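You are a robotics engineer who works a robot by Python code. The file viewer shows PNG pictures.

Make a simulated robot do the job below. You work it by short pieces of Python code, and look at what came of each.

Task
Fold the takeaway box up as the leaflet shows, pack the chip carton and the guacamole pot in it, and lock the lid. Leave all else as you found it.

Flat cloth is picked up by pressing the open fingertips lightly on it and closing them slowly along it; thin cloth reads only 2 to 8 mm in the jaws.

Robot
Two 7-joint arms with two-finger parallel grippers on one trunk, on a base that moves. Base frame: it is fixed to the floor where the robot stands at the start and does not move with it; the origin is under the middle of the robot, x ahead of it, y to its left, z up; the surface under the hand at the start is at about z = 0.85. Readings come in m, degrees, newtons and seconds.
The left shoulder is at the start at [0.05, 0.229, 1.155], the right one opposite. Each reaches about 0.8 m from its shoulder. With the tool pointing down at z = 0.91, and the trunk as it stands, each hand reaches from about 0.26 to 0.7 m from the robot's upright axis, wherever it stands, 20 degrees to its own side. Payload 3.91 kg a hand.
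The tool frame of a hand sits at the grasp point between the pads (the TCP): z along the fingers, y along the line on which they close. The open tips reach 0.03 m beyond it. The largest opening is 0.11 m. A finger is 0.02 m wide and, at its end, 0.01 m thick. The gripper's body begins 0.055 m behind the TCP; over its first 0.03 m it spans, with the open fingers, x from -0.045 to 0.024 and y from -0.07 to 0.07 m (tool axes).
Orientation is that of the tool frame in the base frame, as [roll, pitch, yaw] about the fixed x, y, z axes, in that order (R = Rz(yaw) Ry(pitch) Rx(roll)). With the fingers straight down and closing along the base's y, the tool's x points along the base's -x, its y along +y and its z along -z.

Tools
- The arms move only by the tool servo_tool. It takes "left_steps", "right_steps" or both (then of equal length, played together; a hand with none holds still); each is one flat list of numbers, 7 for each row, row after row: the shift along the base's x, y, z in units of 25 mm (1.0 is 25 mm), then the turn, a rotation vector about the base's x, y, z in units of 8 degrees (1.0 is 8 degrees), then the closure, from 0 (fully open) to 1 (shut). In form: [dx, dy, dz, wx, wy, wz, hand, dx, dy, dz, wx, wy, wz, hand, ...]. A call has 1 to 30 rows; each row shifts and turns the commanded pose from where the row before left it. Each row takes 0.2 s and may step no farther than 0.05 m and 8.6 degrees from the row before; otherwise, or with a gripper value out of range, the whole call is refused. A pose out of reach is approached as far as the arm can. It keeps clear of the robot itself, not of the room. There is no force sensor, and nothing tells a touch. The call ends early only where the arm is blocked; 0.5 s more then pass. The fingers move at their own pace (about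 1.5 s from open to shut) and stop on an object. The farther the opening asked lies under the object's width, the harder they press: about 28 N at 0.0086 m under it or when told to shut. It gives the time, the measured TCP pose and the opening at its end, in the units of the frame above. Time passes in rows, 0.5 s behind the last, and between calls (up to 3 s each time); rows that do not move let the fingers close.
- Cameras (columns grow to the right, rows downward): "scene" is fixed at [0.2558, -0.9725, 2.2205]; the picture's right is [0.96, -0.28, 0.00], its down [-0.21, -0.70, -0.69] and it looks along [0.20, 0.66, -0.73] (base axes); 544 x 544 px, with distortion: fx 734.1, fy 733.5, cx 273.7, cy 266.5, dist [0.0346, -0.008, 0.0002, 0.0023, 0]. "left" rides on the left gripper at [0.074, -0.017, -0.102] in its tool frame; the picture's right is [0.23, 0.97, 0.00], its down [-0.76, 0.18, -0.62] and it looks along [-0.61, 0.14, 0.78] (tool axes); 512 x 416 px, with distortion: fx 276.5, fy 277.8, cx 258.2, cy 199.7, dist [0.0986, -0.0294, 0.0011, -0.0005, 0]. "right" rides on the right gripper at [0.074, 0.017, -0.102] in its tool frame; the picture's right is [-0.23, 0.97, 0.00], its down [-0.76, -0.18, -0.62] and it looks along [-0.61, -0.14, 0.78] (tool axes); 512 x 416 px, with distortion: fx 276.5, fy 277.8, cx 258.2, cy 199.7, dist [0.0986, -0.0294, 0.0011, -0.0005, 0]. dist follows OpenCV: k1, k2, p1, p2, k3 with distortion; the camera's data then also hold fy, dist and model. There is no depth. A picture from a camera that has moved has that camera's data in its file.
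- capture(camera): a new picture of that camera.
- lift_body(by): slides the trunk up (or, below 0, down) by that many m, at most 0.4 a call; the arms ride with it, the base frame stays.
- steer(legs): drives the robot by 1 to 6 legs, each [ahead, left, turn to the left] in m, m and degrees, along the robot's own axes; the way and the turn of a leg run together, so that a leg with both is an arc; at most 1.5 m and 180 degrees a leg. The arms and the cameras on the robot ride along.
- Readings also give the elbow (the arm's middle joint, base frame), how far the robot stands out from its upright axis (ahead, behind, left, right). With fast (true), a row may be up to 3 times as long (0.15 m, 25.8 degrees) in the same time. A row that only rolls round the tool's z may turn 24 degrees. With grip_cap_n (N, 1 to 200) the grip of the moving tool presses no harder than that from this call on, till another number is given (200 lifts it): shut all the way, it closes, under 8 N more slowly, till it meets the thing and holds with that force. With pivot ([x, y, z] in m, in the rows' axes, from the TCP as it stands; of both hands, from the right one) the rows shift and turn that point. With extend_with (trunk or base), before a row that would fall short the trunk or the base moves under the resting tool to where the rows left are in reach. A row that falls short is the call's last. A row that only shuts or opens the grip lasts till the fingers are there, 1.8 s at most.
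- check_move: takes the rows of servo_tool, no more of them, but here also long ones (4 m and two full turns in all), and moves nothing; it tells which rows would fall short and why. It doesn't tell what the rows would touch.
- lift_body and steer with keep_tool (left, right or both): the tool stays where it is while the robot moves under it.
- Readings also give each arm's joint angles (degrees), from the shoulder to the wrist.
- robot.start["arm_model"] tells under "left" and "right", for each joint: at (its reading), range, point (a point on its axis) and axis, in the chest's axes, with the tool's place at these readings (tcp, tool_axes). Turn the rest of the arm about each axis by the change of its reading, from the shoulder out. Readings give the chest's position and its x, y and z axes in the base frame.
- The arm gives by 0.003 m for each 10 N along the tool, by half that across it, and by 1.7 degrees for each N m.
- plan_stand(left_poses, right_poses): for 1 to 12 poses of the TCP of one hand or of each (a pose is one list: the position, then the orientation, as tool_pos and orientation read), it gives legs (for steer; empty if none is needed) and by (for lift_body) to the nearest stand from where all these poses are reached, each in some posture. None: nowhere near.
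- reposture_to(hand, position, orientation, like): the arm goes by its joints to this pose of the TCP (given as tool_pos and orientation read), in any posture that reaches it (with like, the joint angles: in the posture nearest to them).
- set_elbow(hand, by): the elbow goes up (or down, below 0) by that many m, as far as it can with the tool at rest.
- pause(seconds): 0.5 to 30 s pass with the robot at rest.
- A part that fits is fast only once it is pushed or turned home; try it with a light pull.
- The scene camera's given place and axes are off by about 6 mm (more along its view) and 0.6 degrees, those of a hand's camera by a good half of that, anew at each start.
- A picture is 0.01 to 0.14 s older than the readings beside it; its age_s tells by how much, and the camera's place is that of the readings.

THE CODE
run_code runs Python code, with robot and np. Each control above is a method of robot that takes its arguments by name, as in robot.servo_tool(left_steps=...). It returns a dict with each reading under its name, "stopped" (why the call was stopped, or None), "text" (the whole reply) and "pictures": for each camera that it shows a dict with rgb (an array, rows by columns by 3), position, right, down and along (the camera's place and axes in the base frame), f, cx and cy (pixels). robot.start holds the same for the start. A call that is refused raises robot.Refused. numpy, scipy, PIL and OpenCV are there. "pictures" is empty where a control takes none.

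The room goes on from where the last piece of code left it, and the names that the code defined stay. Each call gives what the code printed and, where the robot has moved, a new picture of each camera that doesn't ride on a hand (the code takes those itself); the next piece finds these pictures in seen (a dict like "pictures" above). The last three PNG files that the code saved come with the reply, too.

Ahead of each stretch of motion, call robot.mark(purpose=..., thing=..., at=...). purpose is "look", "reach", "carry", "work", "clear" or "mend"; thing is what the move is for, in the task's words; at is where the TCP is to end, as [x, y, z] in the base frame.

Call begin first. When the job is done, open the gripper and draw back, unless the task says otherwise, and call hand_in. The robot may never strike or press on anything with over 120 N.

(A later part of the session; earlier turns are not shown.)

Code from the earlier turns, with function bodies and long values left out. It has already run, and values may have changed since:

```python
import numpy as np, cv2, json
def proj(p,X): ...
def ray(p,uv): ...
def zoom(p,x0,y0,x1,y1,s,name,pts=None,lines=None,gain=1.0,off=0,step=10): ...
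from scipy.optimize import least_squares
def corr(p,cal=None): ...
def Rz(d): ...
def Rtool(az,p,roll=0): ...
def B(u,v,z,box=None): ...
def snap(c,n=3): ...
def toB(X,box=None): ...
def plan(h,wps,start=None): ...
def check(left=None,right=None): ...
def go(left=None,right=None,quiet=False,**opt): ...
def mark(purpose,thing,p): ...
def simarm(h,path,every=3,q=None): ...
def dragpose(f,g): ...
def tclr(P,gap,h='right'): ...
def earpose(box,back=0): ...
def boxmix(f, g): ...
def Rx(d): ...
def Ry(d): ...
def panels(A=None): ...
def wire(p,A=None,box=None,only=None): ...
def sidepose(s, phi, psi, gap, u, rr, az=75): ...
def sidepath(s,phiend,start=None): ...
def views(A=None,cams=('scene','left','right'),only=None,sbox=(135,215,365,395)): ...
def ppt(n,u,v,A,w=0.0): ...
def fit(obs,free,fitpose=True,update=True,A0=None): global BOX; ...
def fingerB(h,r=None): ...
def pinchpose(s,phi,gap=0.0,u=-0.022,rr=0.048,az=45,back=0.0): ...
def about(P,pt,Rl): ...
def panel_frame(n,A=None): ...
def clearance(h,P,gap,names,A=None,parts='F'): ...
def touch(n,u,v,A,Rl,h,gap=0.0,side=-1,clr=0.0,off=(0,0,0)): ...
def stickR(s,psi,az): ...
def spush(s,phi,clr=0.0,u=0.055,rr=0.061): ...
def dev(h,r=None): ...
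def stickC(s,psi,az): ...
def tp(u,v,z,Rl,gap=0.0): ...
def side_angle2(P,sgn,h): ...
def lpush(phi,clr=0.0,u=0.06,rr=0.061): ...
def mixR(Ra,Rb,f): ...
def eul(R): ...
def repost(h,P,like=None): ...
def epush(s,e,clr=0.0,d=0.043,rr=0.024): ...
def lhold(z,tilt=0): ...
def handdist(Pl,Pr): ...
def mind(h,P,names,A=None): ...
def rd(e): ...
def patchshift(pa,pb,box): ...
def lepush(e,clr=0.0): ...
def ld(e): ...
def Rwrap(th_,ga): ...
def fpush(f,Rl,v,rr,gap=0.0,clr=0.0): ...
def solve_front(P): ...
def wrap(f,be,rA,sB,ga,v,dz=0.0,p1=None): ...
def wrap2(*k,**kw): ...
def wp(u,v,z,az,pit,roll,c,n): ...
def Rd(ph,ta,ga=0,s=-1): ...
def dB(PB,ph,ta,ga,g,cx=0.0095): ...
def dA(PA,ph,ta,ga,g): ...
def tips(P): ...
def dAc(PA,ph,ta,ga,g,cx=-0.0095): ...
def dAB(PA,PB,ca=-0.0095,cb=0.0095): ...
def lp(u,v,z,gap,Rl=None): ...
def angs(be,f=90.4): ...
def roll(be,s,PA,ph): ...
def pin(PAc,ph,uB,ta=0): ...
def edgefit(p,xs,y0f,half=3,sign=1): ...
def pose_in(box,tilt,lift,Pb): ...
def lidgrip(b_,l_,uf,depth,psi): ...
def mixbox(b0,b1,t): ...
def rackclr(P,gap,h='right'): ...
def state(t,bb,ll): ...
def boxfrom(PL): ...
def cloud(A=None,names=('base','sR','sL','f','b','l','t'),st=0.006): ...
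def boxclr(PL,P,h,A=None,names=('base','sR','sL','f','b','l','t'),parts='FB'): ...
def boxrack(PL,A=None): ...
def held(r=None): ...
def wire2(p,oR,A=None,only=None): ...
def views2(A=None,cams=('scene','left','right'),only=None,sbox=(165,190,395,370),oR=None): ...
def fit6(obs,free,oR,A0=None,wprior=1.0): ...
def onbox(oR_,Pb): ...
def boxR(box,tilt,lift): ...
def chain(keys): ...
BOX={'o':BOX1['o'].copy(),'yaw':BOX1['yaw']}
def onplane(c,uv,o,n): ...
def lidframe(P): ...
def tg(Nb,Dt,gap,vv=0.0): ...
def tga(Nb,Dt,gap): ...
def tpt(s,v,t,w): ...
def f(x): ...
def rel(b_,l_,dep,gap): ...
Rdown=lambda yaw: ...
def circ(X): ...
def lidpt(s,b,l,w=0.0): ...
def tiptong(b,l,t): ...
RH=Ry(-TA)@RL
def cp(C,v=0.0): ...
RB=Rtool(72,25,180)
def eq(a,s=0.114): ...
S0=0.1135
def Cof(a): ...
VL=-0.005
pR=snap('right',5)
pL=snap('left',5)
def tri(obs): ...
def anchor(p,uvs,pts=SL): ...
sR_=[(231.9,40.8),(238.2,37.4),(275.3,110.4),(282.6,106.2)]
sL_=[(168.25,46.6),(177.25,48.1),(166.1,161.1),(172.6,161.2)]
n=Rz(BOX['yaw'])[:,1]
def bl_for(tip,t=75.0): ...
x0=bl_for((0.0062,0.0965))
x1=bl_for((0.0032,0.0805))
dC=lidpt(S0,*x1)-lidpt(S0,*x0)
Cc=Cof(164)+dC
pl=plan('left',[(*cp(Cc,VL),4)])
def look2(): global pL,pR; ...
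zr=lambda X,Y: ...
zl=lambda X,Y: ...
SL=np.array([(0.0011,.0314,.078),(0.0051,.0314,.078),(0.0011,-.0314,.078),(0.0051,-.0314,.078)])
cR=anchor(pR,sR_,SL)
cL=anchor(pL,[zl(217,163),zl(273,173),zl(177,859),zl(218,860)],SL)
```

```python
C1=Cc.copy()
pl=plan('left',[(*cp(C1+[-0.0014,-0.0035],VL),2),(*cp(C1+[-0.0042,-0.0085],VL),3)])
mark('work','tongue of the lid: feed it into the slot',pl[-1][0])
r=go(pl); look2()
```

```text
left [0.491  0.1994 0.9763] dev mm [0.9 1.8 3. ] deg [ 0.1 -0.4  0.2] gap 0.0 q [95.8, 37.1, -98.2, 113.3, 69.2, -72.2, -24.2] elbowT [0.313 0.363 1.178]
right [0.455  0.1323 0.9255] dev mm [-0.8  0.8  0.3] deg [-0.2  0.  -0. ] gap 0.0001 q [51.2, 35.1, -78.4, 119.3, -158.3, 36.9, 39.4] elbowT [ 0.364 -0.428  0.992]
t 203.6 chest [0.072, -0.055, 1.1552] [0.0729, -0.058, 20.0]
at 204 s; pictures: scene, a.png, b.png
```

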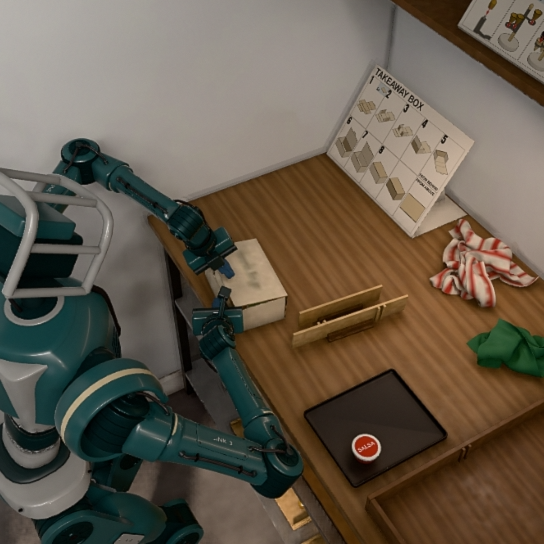

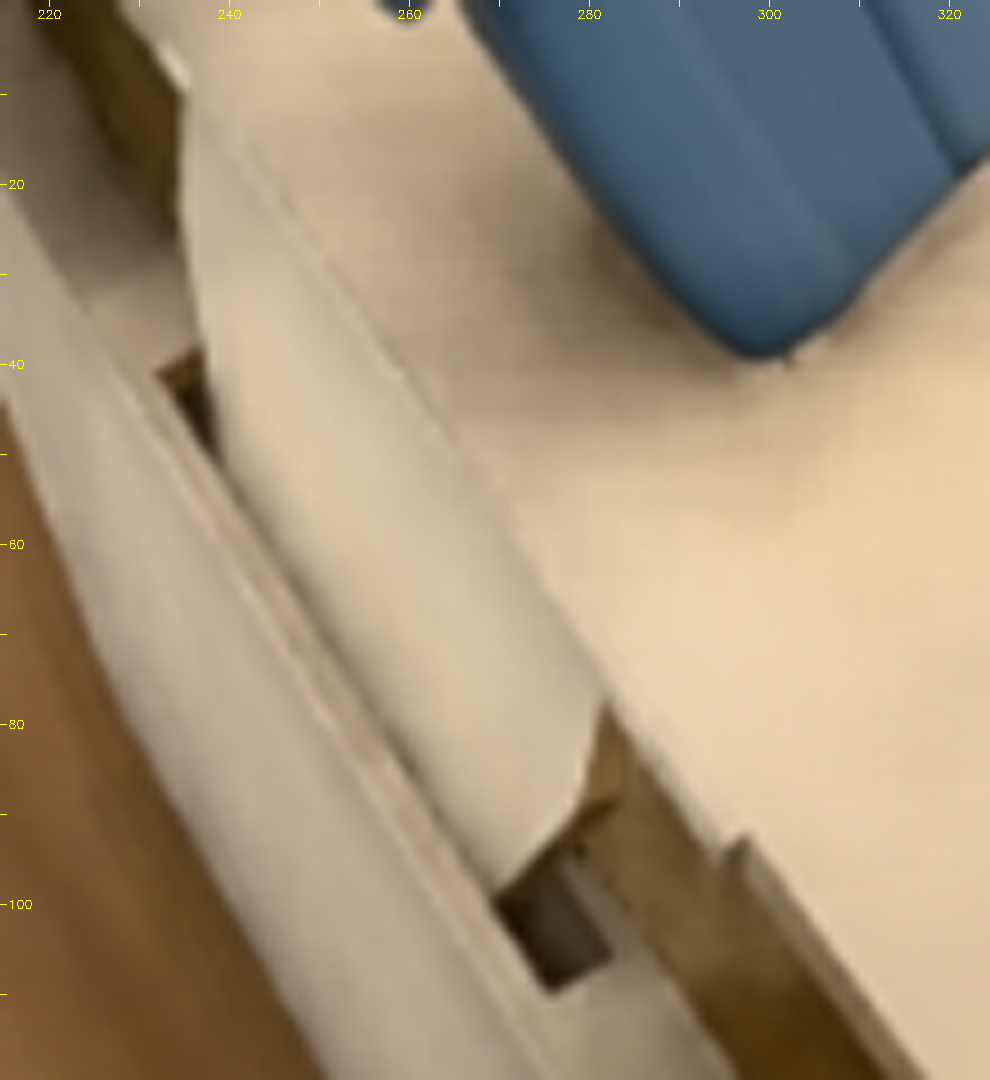

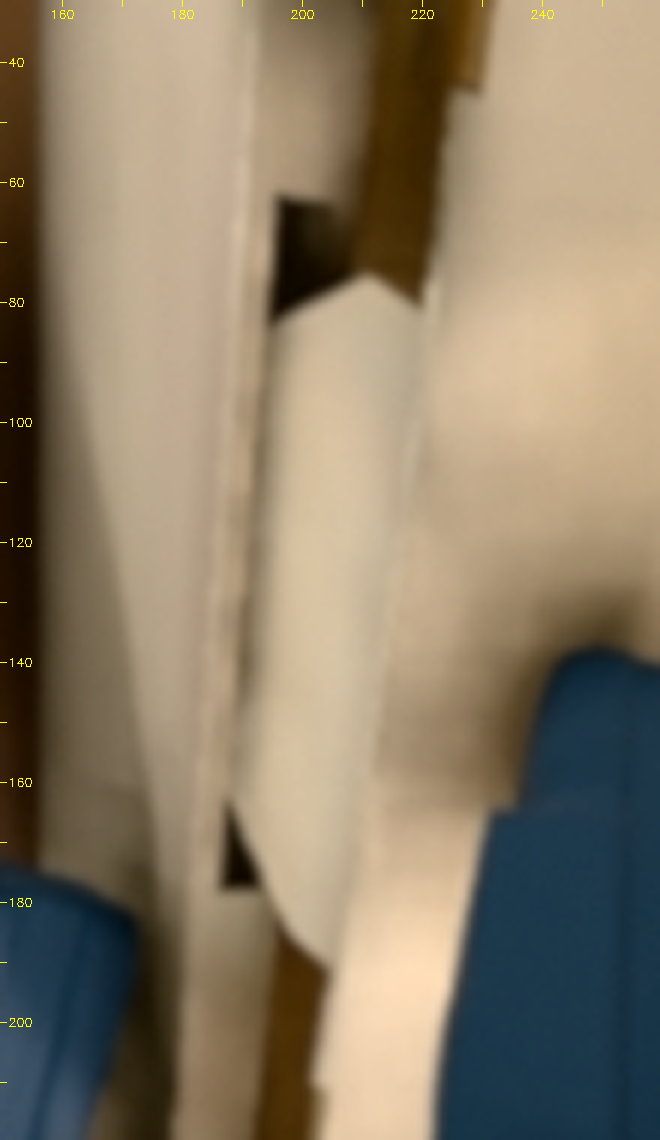

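```python
cR=anchor(pR,[zr(157,372),zr(550,996),zr(612,958)],SL[[0,2,3]]); cL=anchor(pL,[zl(277,195),zl(220,889)],SL[[0,2]])
print('sh-',tri([(cR,zr(578,810)),(cL,zl(290,936))]))
print('root-',tri([(cR,zr(605,703)),(cL,zl(328,972))]))
print('tip-',tri([(cR,zr(497,898)),(cL,zl(228,797))]))
print(toB(corr(pL)['position']),dev('left'))
```

```text
shift [-0.8 -1.1  0.7] res [ 0.  -0.2 -0.2 -0.2  0.1  0.4]
shift [-0.1 -0.1 -1.9] res [ 0.1  0.1 -0.2 -0.1]
sh- (array([ 0.0051, -0.0301,  0.0878]), [[0.2, -0.2], [-0.2, -0.0]])
root- (array([ 0.0072, -0.0303,  0.0933]), [[-0.0, 0.0], [0.0, 0.0]])
tip- (array([ 0.0018, -0.0219,  0.0765]), [[-0.2, 0.2], [0.3, 0.0]])
[[-0.0396  0.0681  0.2108]] [1.1 1.7 3. ]
at 204 s; pictures: none, as the robot has not moved
```

```python
pl=plan('left',[(*cp(C1+[-0.0055,-0.0135],VL),3)])
mark('work','tongue of the lid: press it into the slot',pl[-1][0])
r=go(pl); look2()
```

```text
left [0.4909 0.1988 0.9749] dev mm [2.1 1.3 6.6] deg [ 0.1 -0.9 -0. ] gap 0.0 q [95.6, 37.3, -98.3, 113.7, 68.5, -71.9, -23.9] elbowT [0.316 0.369 1.178]
right [0.4547 0.1322 0.9257] dev mm [-1.1  0.7  0.5] deg [-0.1 -0.   0.1] gap 0.0001 q [51.2, 35.1, -78.4, 119.3, -158.3, 36.9, 39.4] elbowT [ 0.364 -0.428  0.992]
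t 204.5 chest [0.0717, -0.0552, 1.1553] [0.073, -0.058, 20.0]
at 205 s; pictures: scene, a.png, b.png
```

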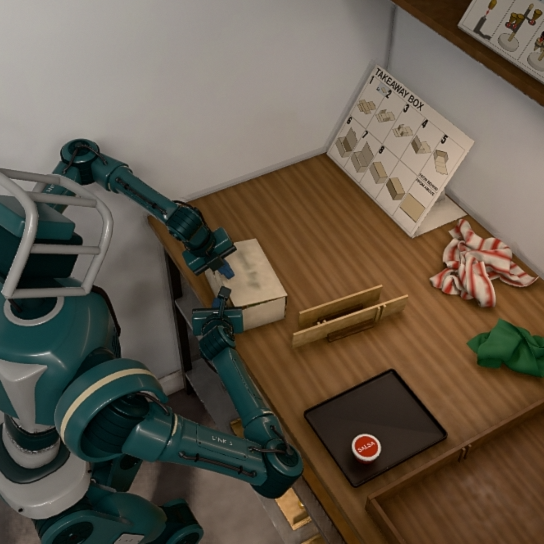

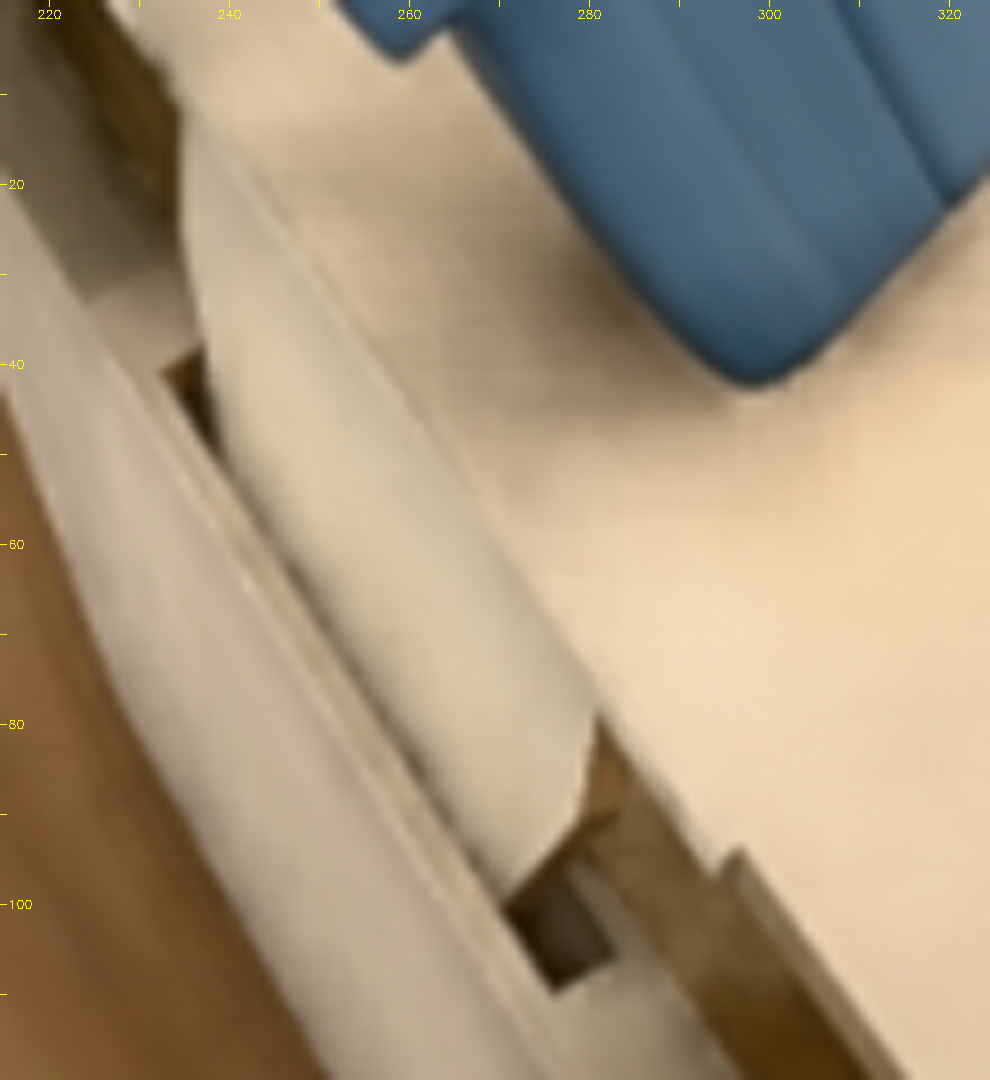

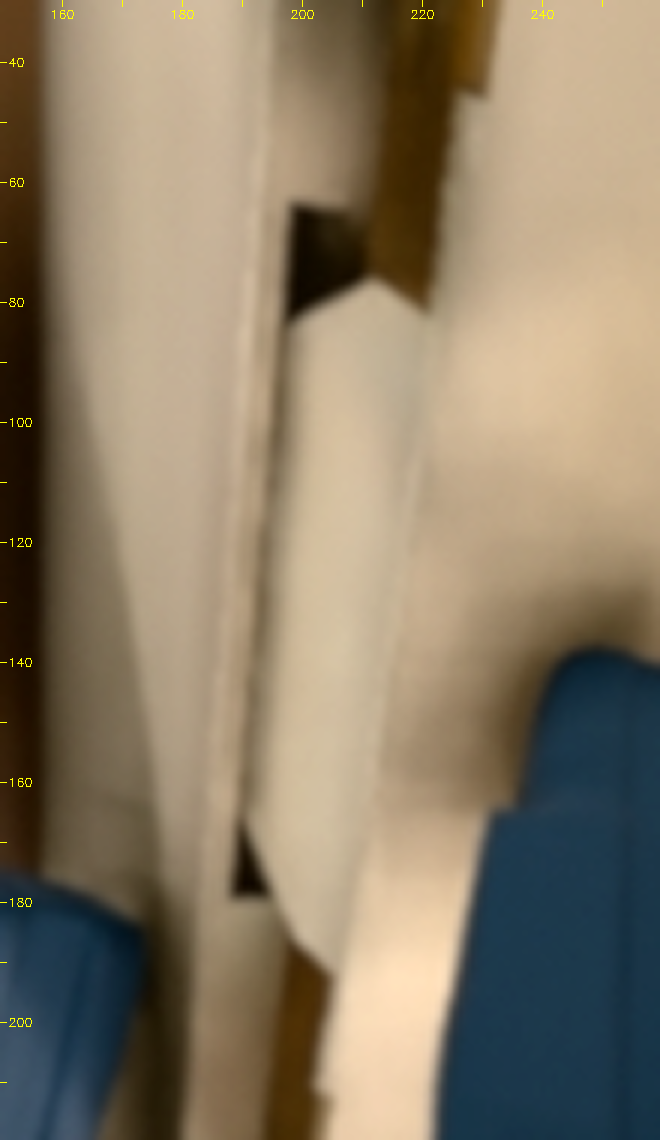

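```python
pR=snap('right',9); pS=snap('scene',9)
zoom(pR,255,65,305,120,18,'a.png',gain=1.5,step=5)
zoom(pS,200,230,300,335,10,'b.png',gain=1.3)
zoom(pR,150,0,512,260,3.3,'c.png',gain=1.0,step=20)
cR=anchor(pR,[zr(163,371),zr(555,995),zr(616,957)],SL[[0,2,3]])
for q in[(805,238),(762,358),(752,390)]: print(toB(onplane(cR,[zr(*q)],B(0,-.013,0),n)).round(4))
for q in[(648,592),(605,703),(598,712)]: print('root',toB(onplane(cR,[zr(*q)],B(0,-.0303,0),n)).round(4))
for q in[(800,722),(746,835),(741,848)]: print('notch',toB(onplane(cR,[zr(*q)],B(0,-.043,0),n)).round(4))
```

```text
shift [-0.8 -1.   0.6] res [-0.1 -0.1 -0.2 -0.3  0.2  0.4]
[[ 0.0271 -0.013   0.0982]]
[[ 0.0243 -0.013   0.0932]]
[[ 0.0236 -0.013   0.0918]]
root [[ 0.0099 -0.0303  0.0982]]
root [[ 0.007  -0.0303  0.0934]]
root [[ 0.0065 -0.0303  0.0931]]
notch [[ 0.0117 -0.043   0.099 ]]
notch [[ 0.0086 -0.043   0.0942]]
notch [[ 0.0083 -0.043   0.0936]]
at 205 s; pictures: a.png, b.png, c.png
```

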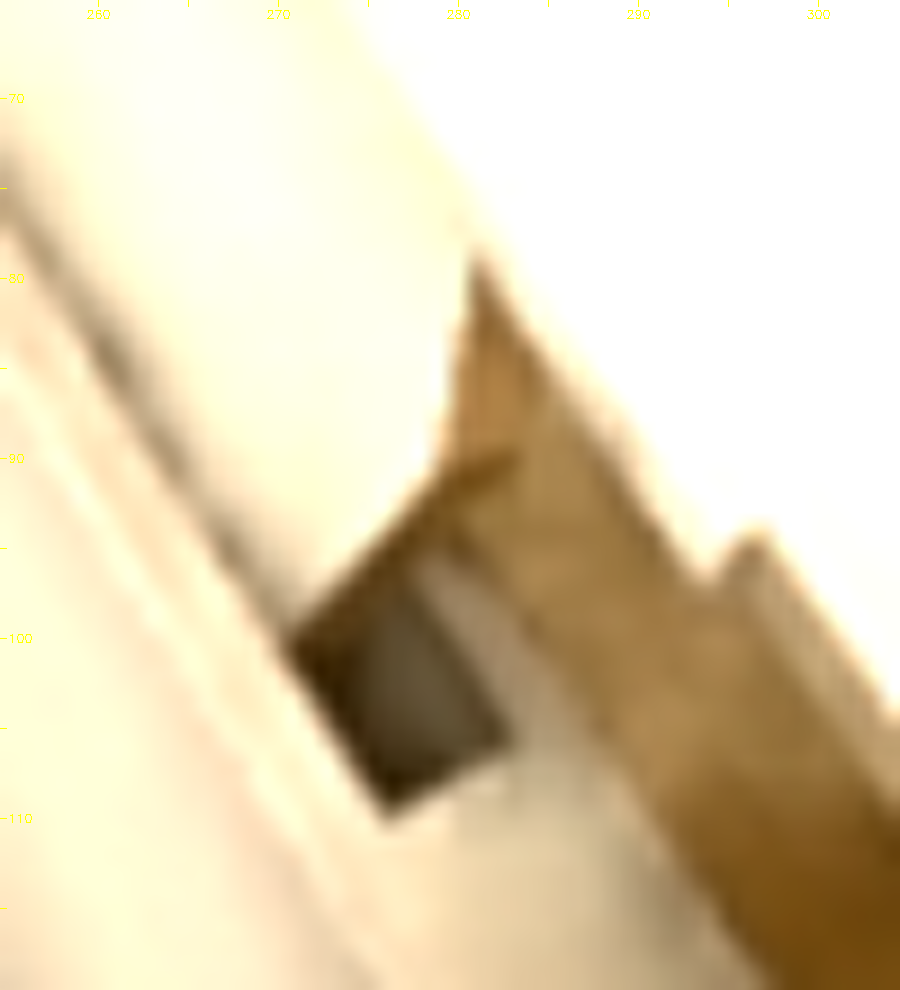

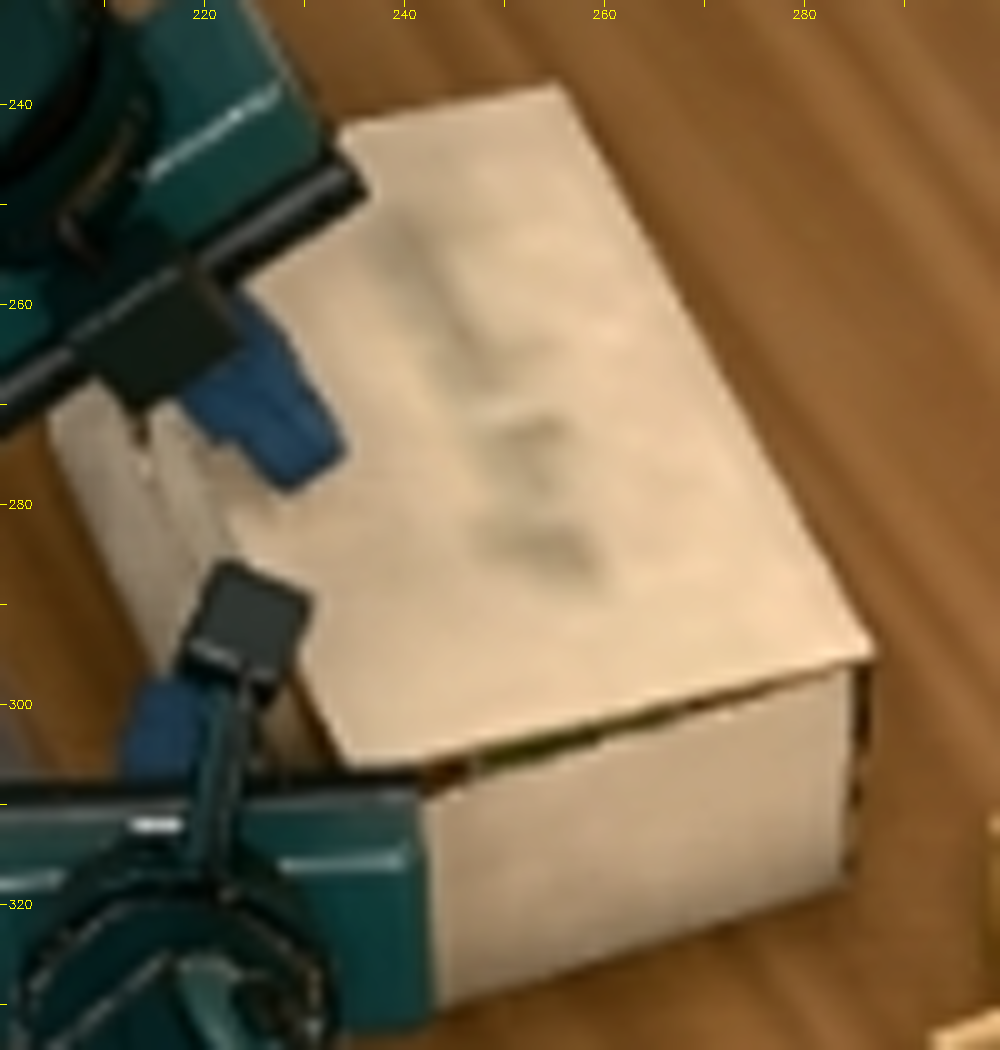

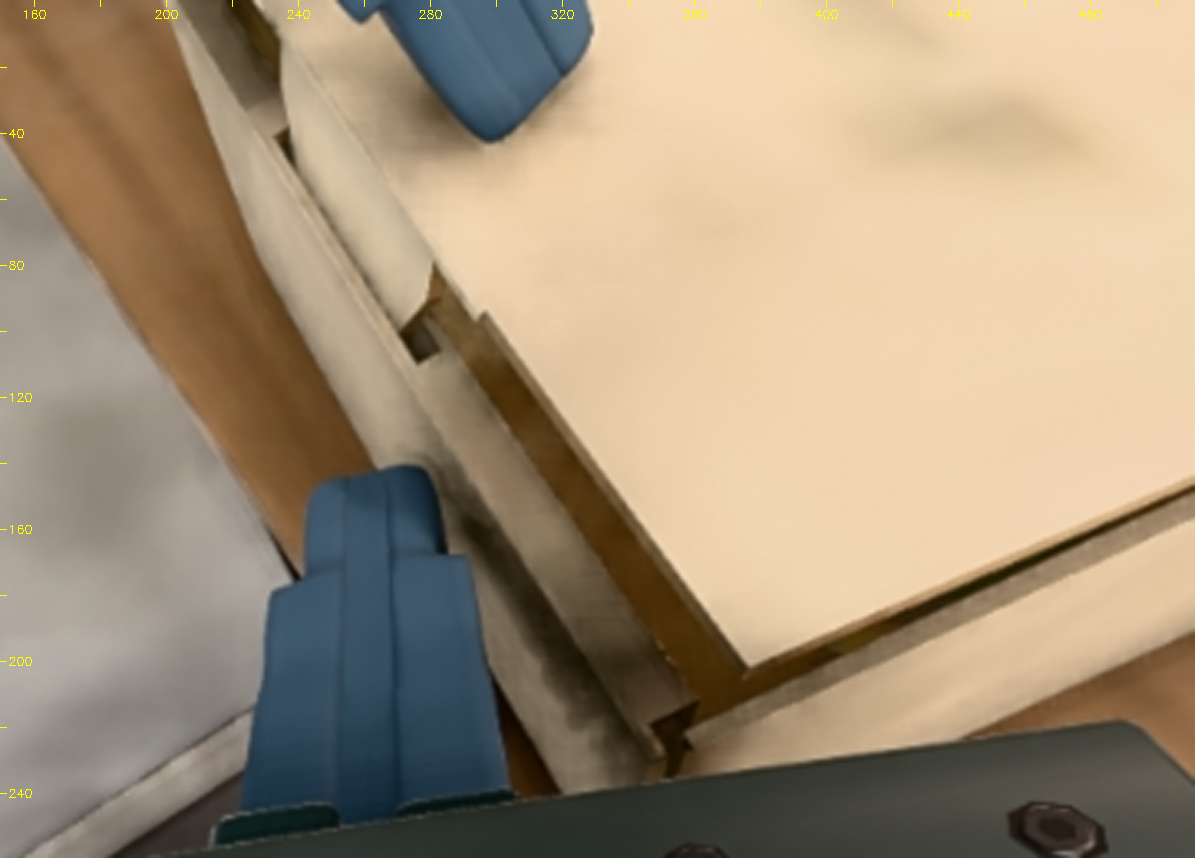

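```python
pl=plan('left',[(*cp(C1+[-0.0062,-0.0100],VL),2),(*cp(C1+[-0.0088,-0.0105],VL),3)])
mark('work','tongue of the lid: set it upright in the slot',pl[-1][0])
r=go(pl); look2()
```

```text
left [0.4861 0.1964 0.9712] dev mm [ 0.6 -0.8 -0.1] deg [-0.1 -0.1  0.2] gap 0.0 q [95.3, 37.5, -98.5, 114.2, 68.7, -72.2, -23.7] elbowT [0.315 0.368 1.175]
right [0.4552 0.1325 0.9257] dev mm [-0.6  1.   0.5] deg [-0.1  0.   0.2] gap 0.0001 q [51.2, 35.1, -78.4, 119.3, -158.2, 36.9, 39.4] elbowT [ 0.364 -0.428  0.992]
t 205.8 chest [0.0724, -0.0547, 1.1551] [0.073, -0.058, 20.0]
at 206 s; pictures: scene, a.png, b.png
```

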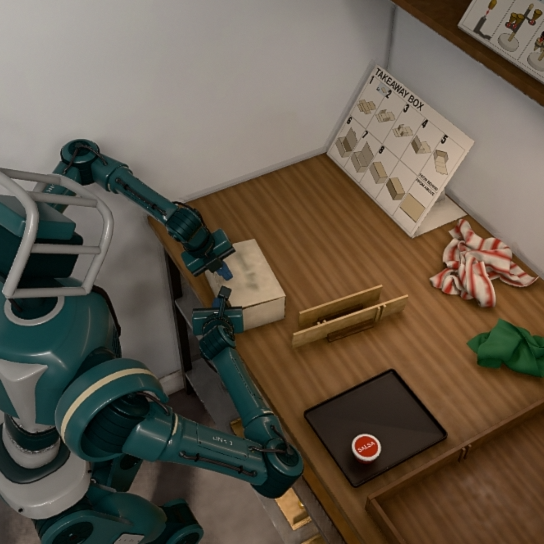

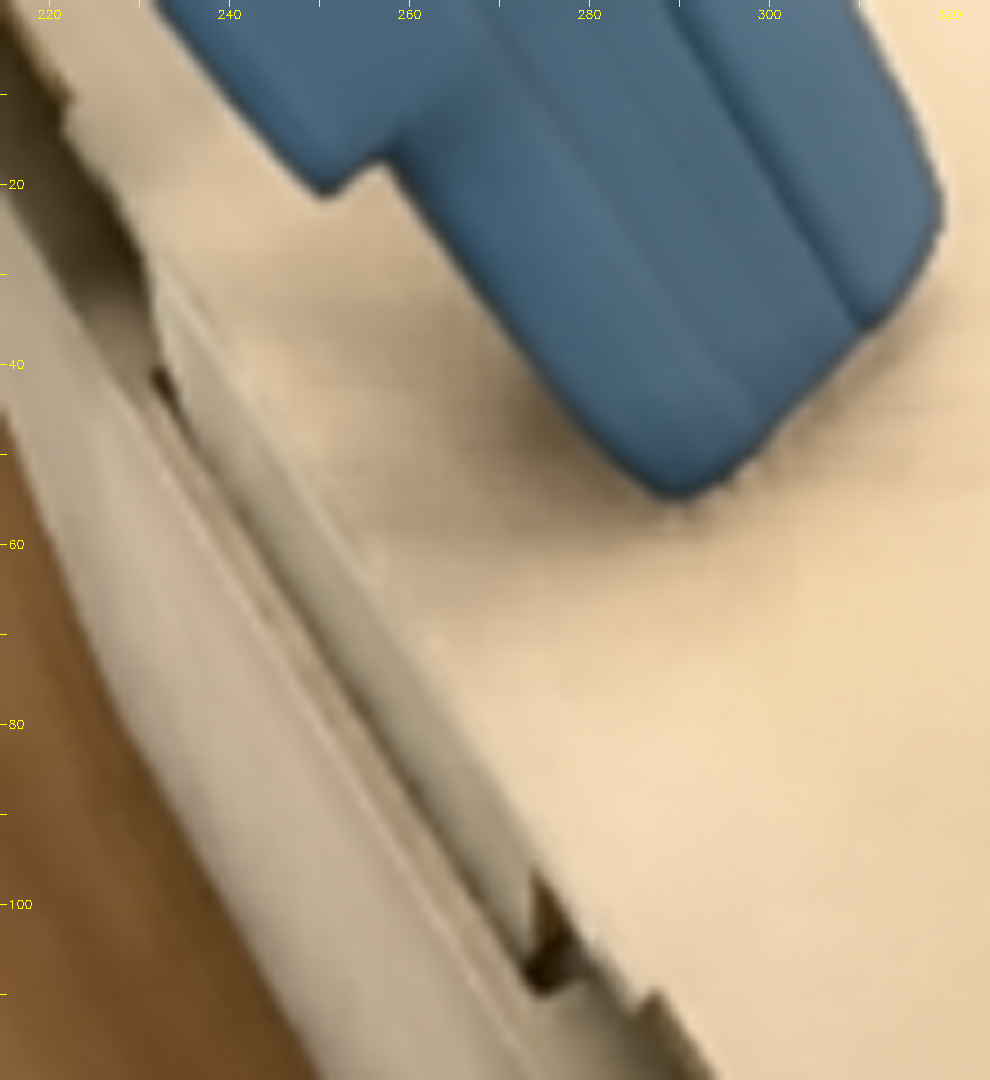

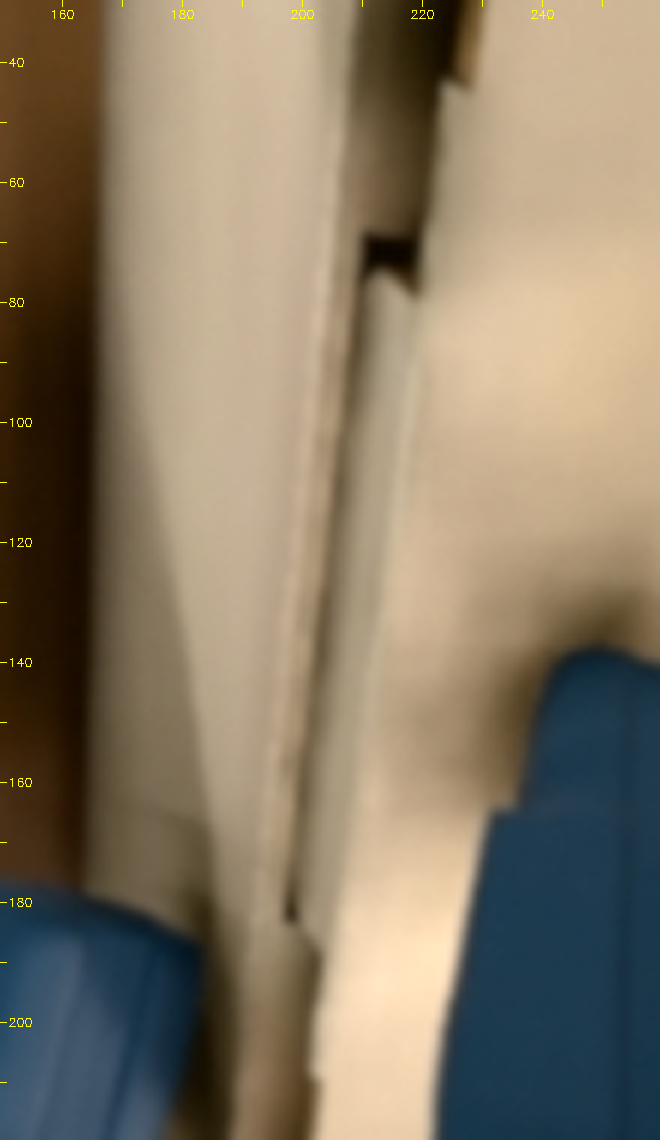

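```python
cR=anchor(pR,sR_,SL)
print('root',toB(onplane(cR,[zr(536,870)],B(0,-.0303,0),n)).round(4),'notch',toB(onplane(cR,[zr(657,988)],B(0,-.043,0),n)).round(4))
pl=plan('left',[(*cp(C1+[-0.0090,-0.0170],VL),3),(*cp(C1+[-0.0088,-0.0212],VL),3)])
mark('work','lid: press it home to lock it',pl[-1][0])
r=go(pl); look2()
zoom(pR,150,0,512,260,3.3,'c.png',gain=1.0,step=20)
```

```text
shift [-0.8 -0.9  0.2] res [-0.  -0.2 -0.3  0.2  0.2 -0.3  0.1  0.3]
root [[ 0.0021 -0.0303  0.0855]] notch [[ 0.0034 -0.043   0.0876]]
left [0.4846 0.1981 0.9654] dev mm [-0.9  0.9  4.8] deg [ 0.  -0.2  0.2] gap 0.0 q [95.0, 37.4, -99.9, 114.3, 67.5, -71.1, -22.9] elbowT [0.314 0.365 1.176]
right [0.4546 0.1325 0.9257] dev mm [-1.2  1.   0.5] deg [-0.2 -0.  -0. ] gap 0.0001 q [50.9, 35.1, -78.5, 119.0, -158.6, 36.6, 39.4] elbowT [ 0.361 -0.427  0.995]
t 207.3 chest [0.073, -0.0555, 1.1579] [0.0729, -0.0579, 20.0]
at 207 s; pictures: scene, a.png, b.png, c.png
```

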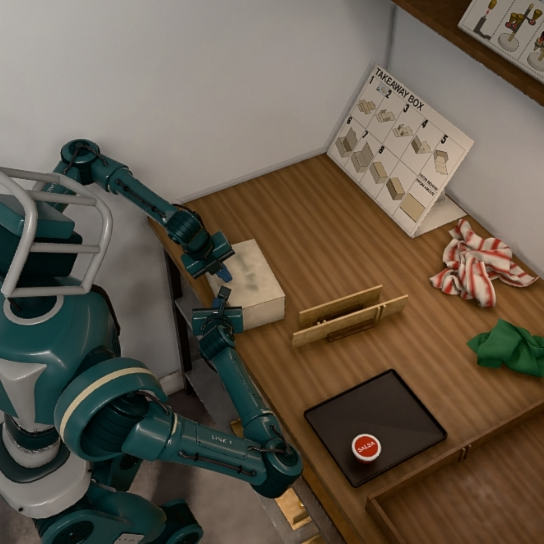

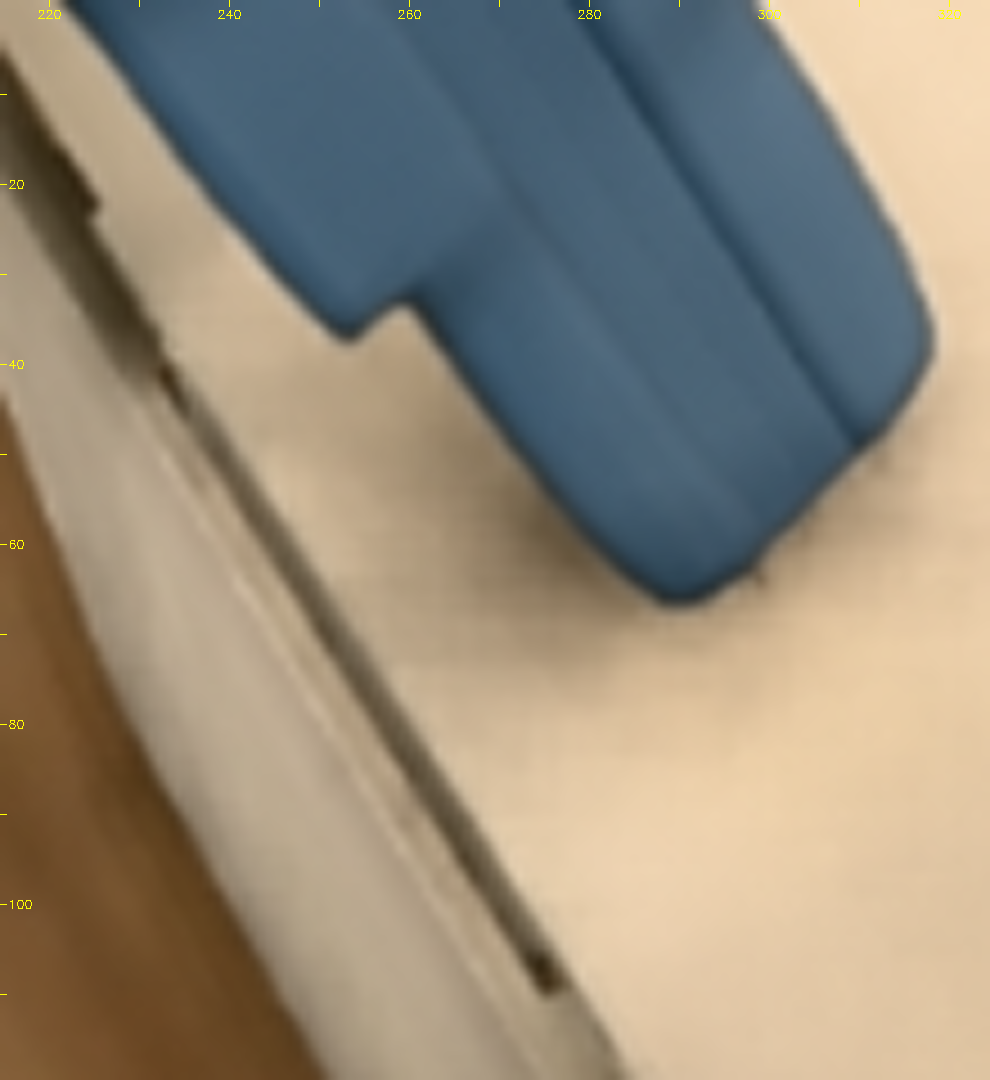

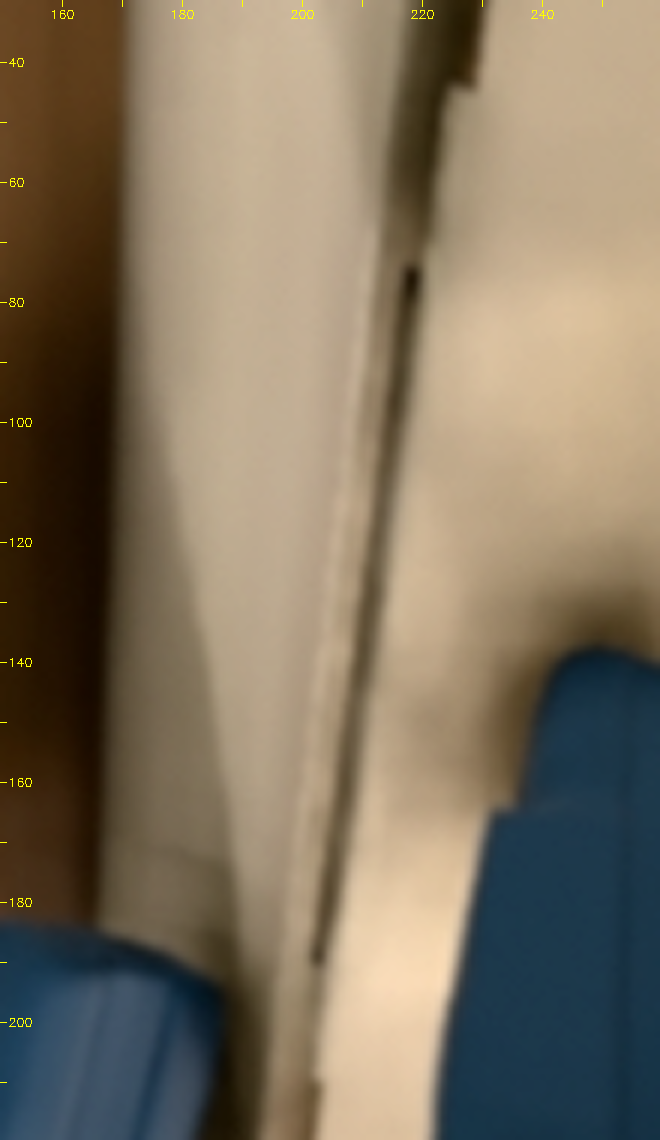

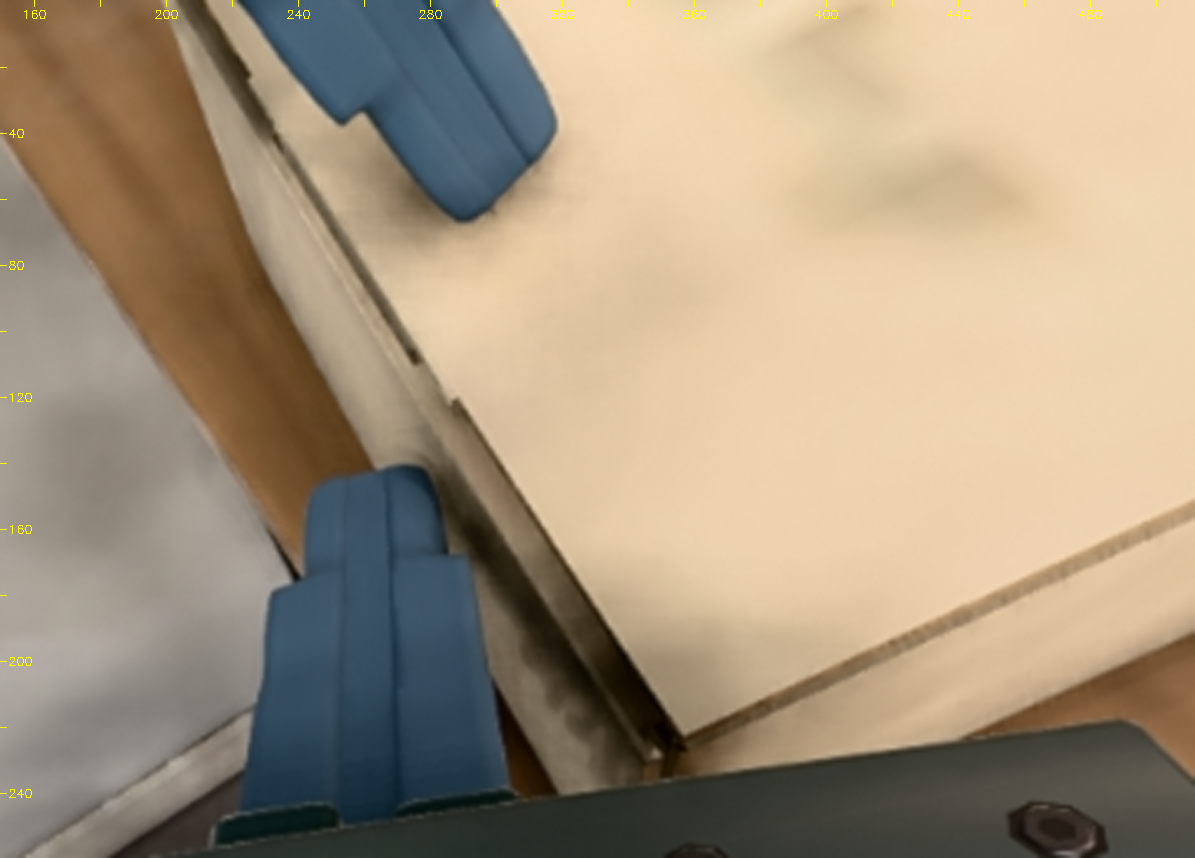

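```python
pDown=pR
pl=plan('left',[(*cp(C1+[-0.0088,-0.0140],VL),2),(*cp(C1+[-0.0085,0.004],VL),3)])
mark('clear','lid: let go and see that it holds',pl[-1][0])
r=go(pl); look2()
zoom(pR,150,0,512,260,3.3,'c.png',gain=1.0,step=20)
```

```text
left [0.4853 0.1971 0.9856] dev mm [-0.5 -0.1 -0.2] deg [ 0.  -0.1  0.2] gap 0.0 q [96.9, 37.5, -98.0, 114.3, 70.5, -72.9, -24.1] elbowT [0.314 0.365 1.188]
right [0.4552 0.1325 0.9256] dev mm [-0.6  1.   0.4] deg [-0.2  0.   0.1] gap 0.0001 q [50.9, 35.1, -78.4, 119.1, -158.5, 36.7, 39.4] elbowT [ 0.361 -0.427  0.995]
t 208.8 chest [0.074, -0.0551, 1.1591] [0.0729, -0.058, 20.0]
at 209 s; pictures: scene, a.png, b.png, c.png
```

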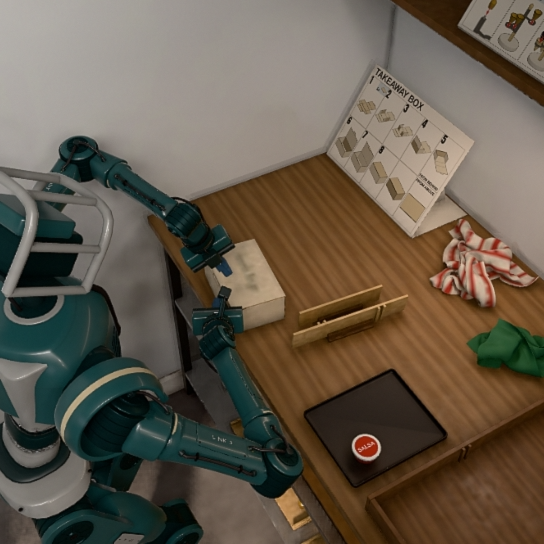

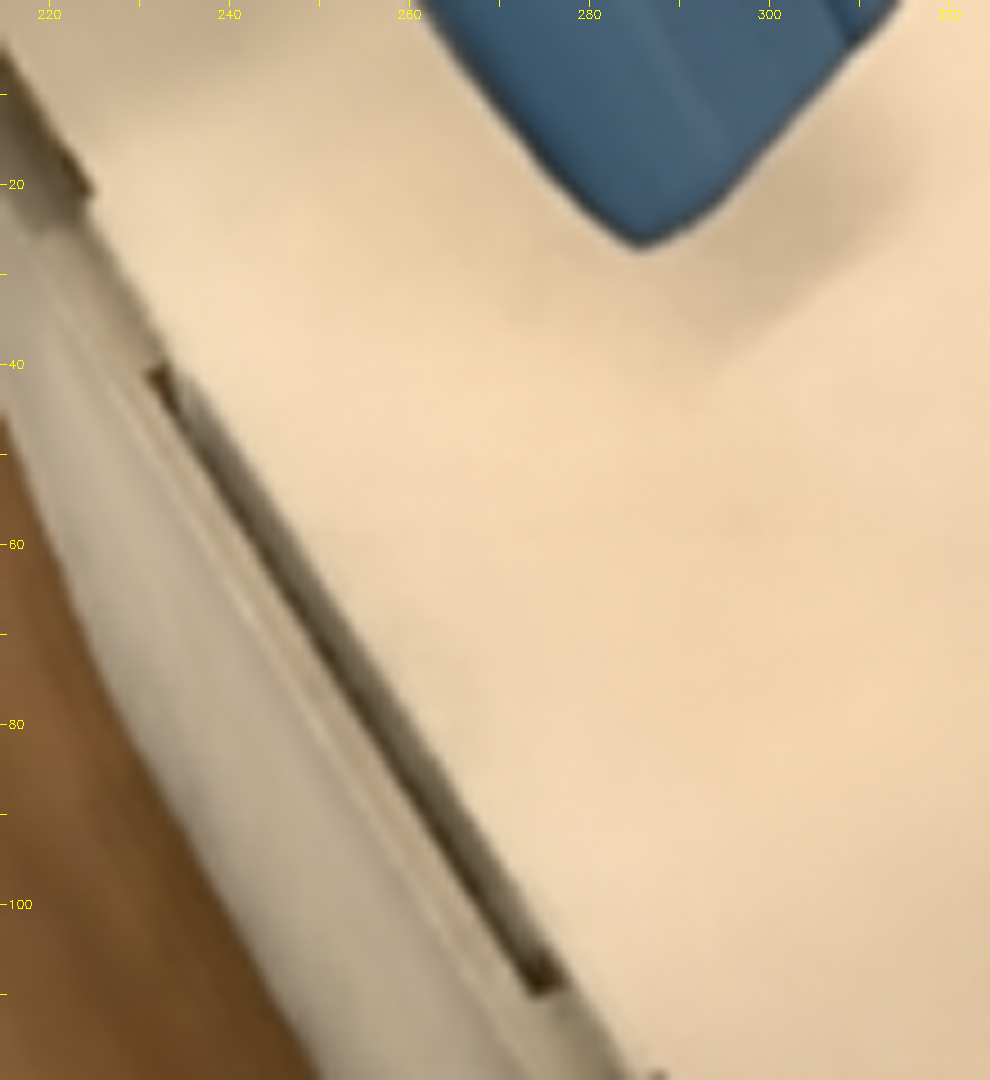

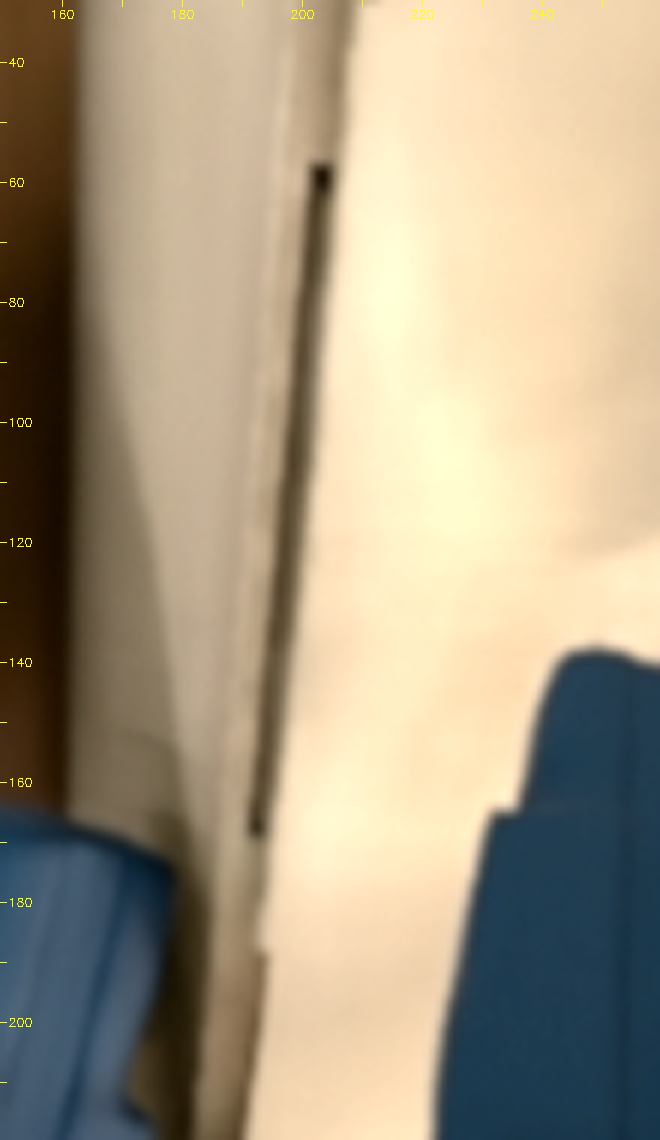

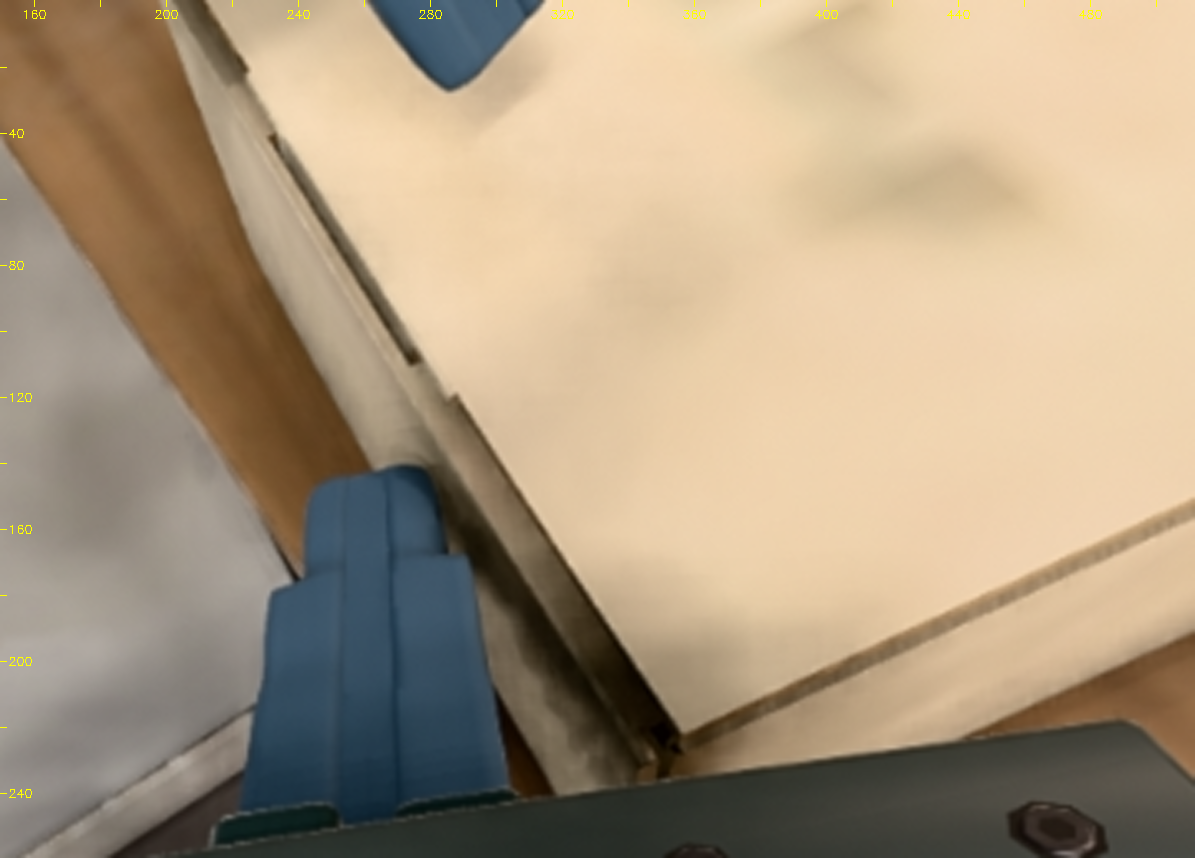

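```python
pHold=pR
cR=anchor(pR,[zr(147,371),zr(538,998)],SL[[0,2]])
zc=lambda X,Y:(150+(X+.5)/3.3-.5,(Y+.5)/3.3-.5)
print('notch',toB(onplane(cR,[zr(658,1070)],B(0,-.043,0),n)).round(4),'corner',toB(onplane(cR,[zc(682,737)],B(0,-.103,0),n)).round(4))
RE=Rtool(78,48,180)
pr=plan('right',[(*tp(-0.034,-0.052,0.074,RB),3),(*tp(-0.050,-0.095,0.135,mixR(RB,RE,0.55),0.04),4),(*tp(-0.045,-0.150,0.190,RE,0.11),5)])
pl=plan('left',[(*tp(0.040,0.010,0.150,RH,0.03),4),(*tp(0.085,0.075,0.235,RH,0.11),8)])
A={'b':90,'l':90,'t':90}
for i,(a,b_) in enumerate(zip(pl,pr)):
    print(i,'hd %.3f'%handdist(a,b_),'L',mind('left',a,['l'],A),'R',mind('right',b_,['f','sR','l'],A),rackclr(b_,0.11*(1-b_[2])))
simarm('left',pl); simarm('right',pr); t=check(pl,pr)
```

```text
shift [-1.  -1.9 -1.4] res [-0.2  0.1  0.2 -0. ]
notch [[ 0.0033 -0.043   0.082 ]] corner [[ 0.001  -0.103   0.0884]]
0 hd 0.055 L 0.029 R 0.01 (0.087, 0.056)
1 hd 0.066 L 0.039 R 0.017 (0.096, 0.061)
2 hd 0.077 L 0.05 R 0.024 (0.103, 0.067)
3 hd 0.086 L 0.06 R 0.028 (0.111, 0.078)
4 hd 0.097 L 0.069 R 0.032 (0.121, 0.095)
5 hd 0.108 L 0.08 R 0.041 (0.136, 0.113)
6 hd 0.121 L 0.09 R 0.053 (0.143, 0.129)
7 hd 0.138 L 0.1 R 0.066 (0.144, 0.143)
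8 hd 0.155 L 0.11 R 0.083 (0.145, 0.157)
9 hd 0.171 L 0.118 R 0.1 (0.148, 0.169)
10 hd 0.184 L 0.124 R 0.114 (0.151, 0.179)
11 hd 0.191 L 0.128 R 0.122 (0.153, 0.185)
2 [100.  38. -96. 112.  75. -75. -28.] err 0.000 0.0 elb [0.311 0.368 1.201] wr [0.45  0.102 1.19 ]
5 [103.  39. -93. 107.  81. -77. -35.] err 0.000 0.0 elb [0.305 0.371 1.214] wr [0.469 0.119 1.226]
8 [105.  40. -91.  99.  85. -79. -44.] err 0.000 0.0 elb [0.3   0.374 1.225] wr [0.493 0.146 1.264]
11 [107.  39. -90.  94.  88. -81. -50.] err 0.000 0.0 elb [0.299 0.372 1.232] wr [0.509 0.164 1.287]
2 [  50.   37.  -77.  125. -160.   40.   41.] err 0.000 0.0 elb [ 0.358 -0.436  0.994] wr [ 0.378 -0.137  1.019]
5 [  63.   41.  -77.  133. -139.   52.   37.] err 0.000 0.0 elb [ 0.382 -0.45   1.052] wr [ 0.375 -0.153  1.096]
8 [  75.   45.  -73.  135. -116.   60.   30.] err 0.000 0.0 elb [ 0.387 -0.468  1.104] wr [ 0.382 -0.174  1.164]
11 [  81.   48.  -69.  134. -101.   65.   24.] err 0.000 0.0 elb [ 0.381 -0.482  1.131] wr [ 0.391 -0.192  1.206]
left (12, np.float64(0.0179), np.float64(0.0))
right (12, np.float64(0.0232), np.float64(4.33))
every row is in reach
at 209 s; pictures: scene
```

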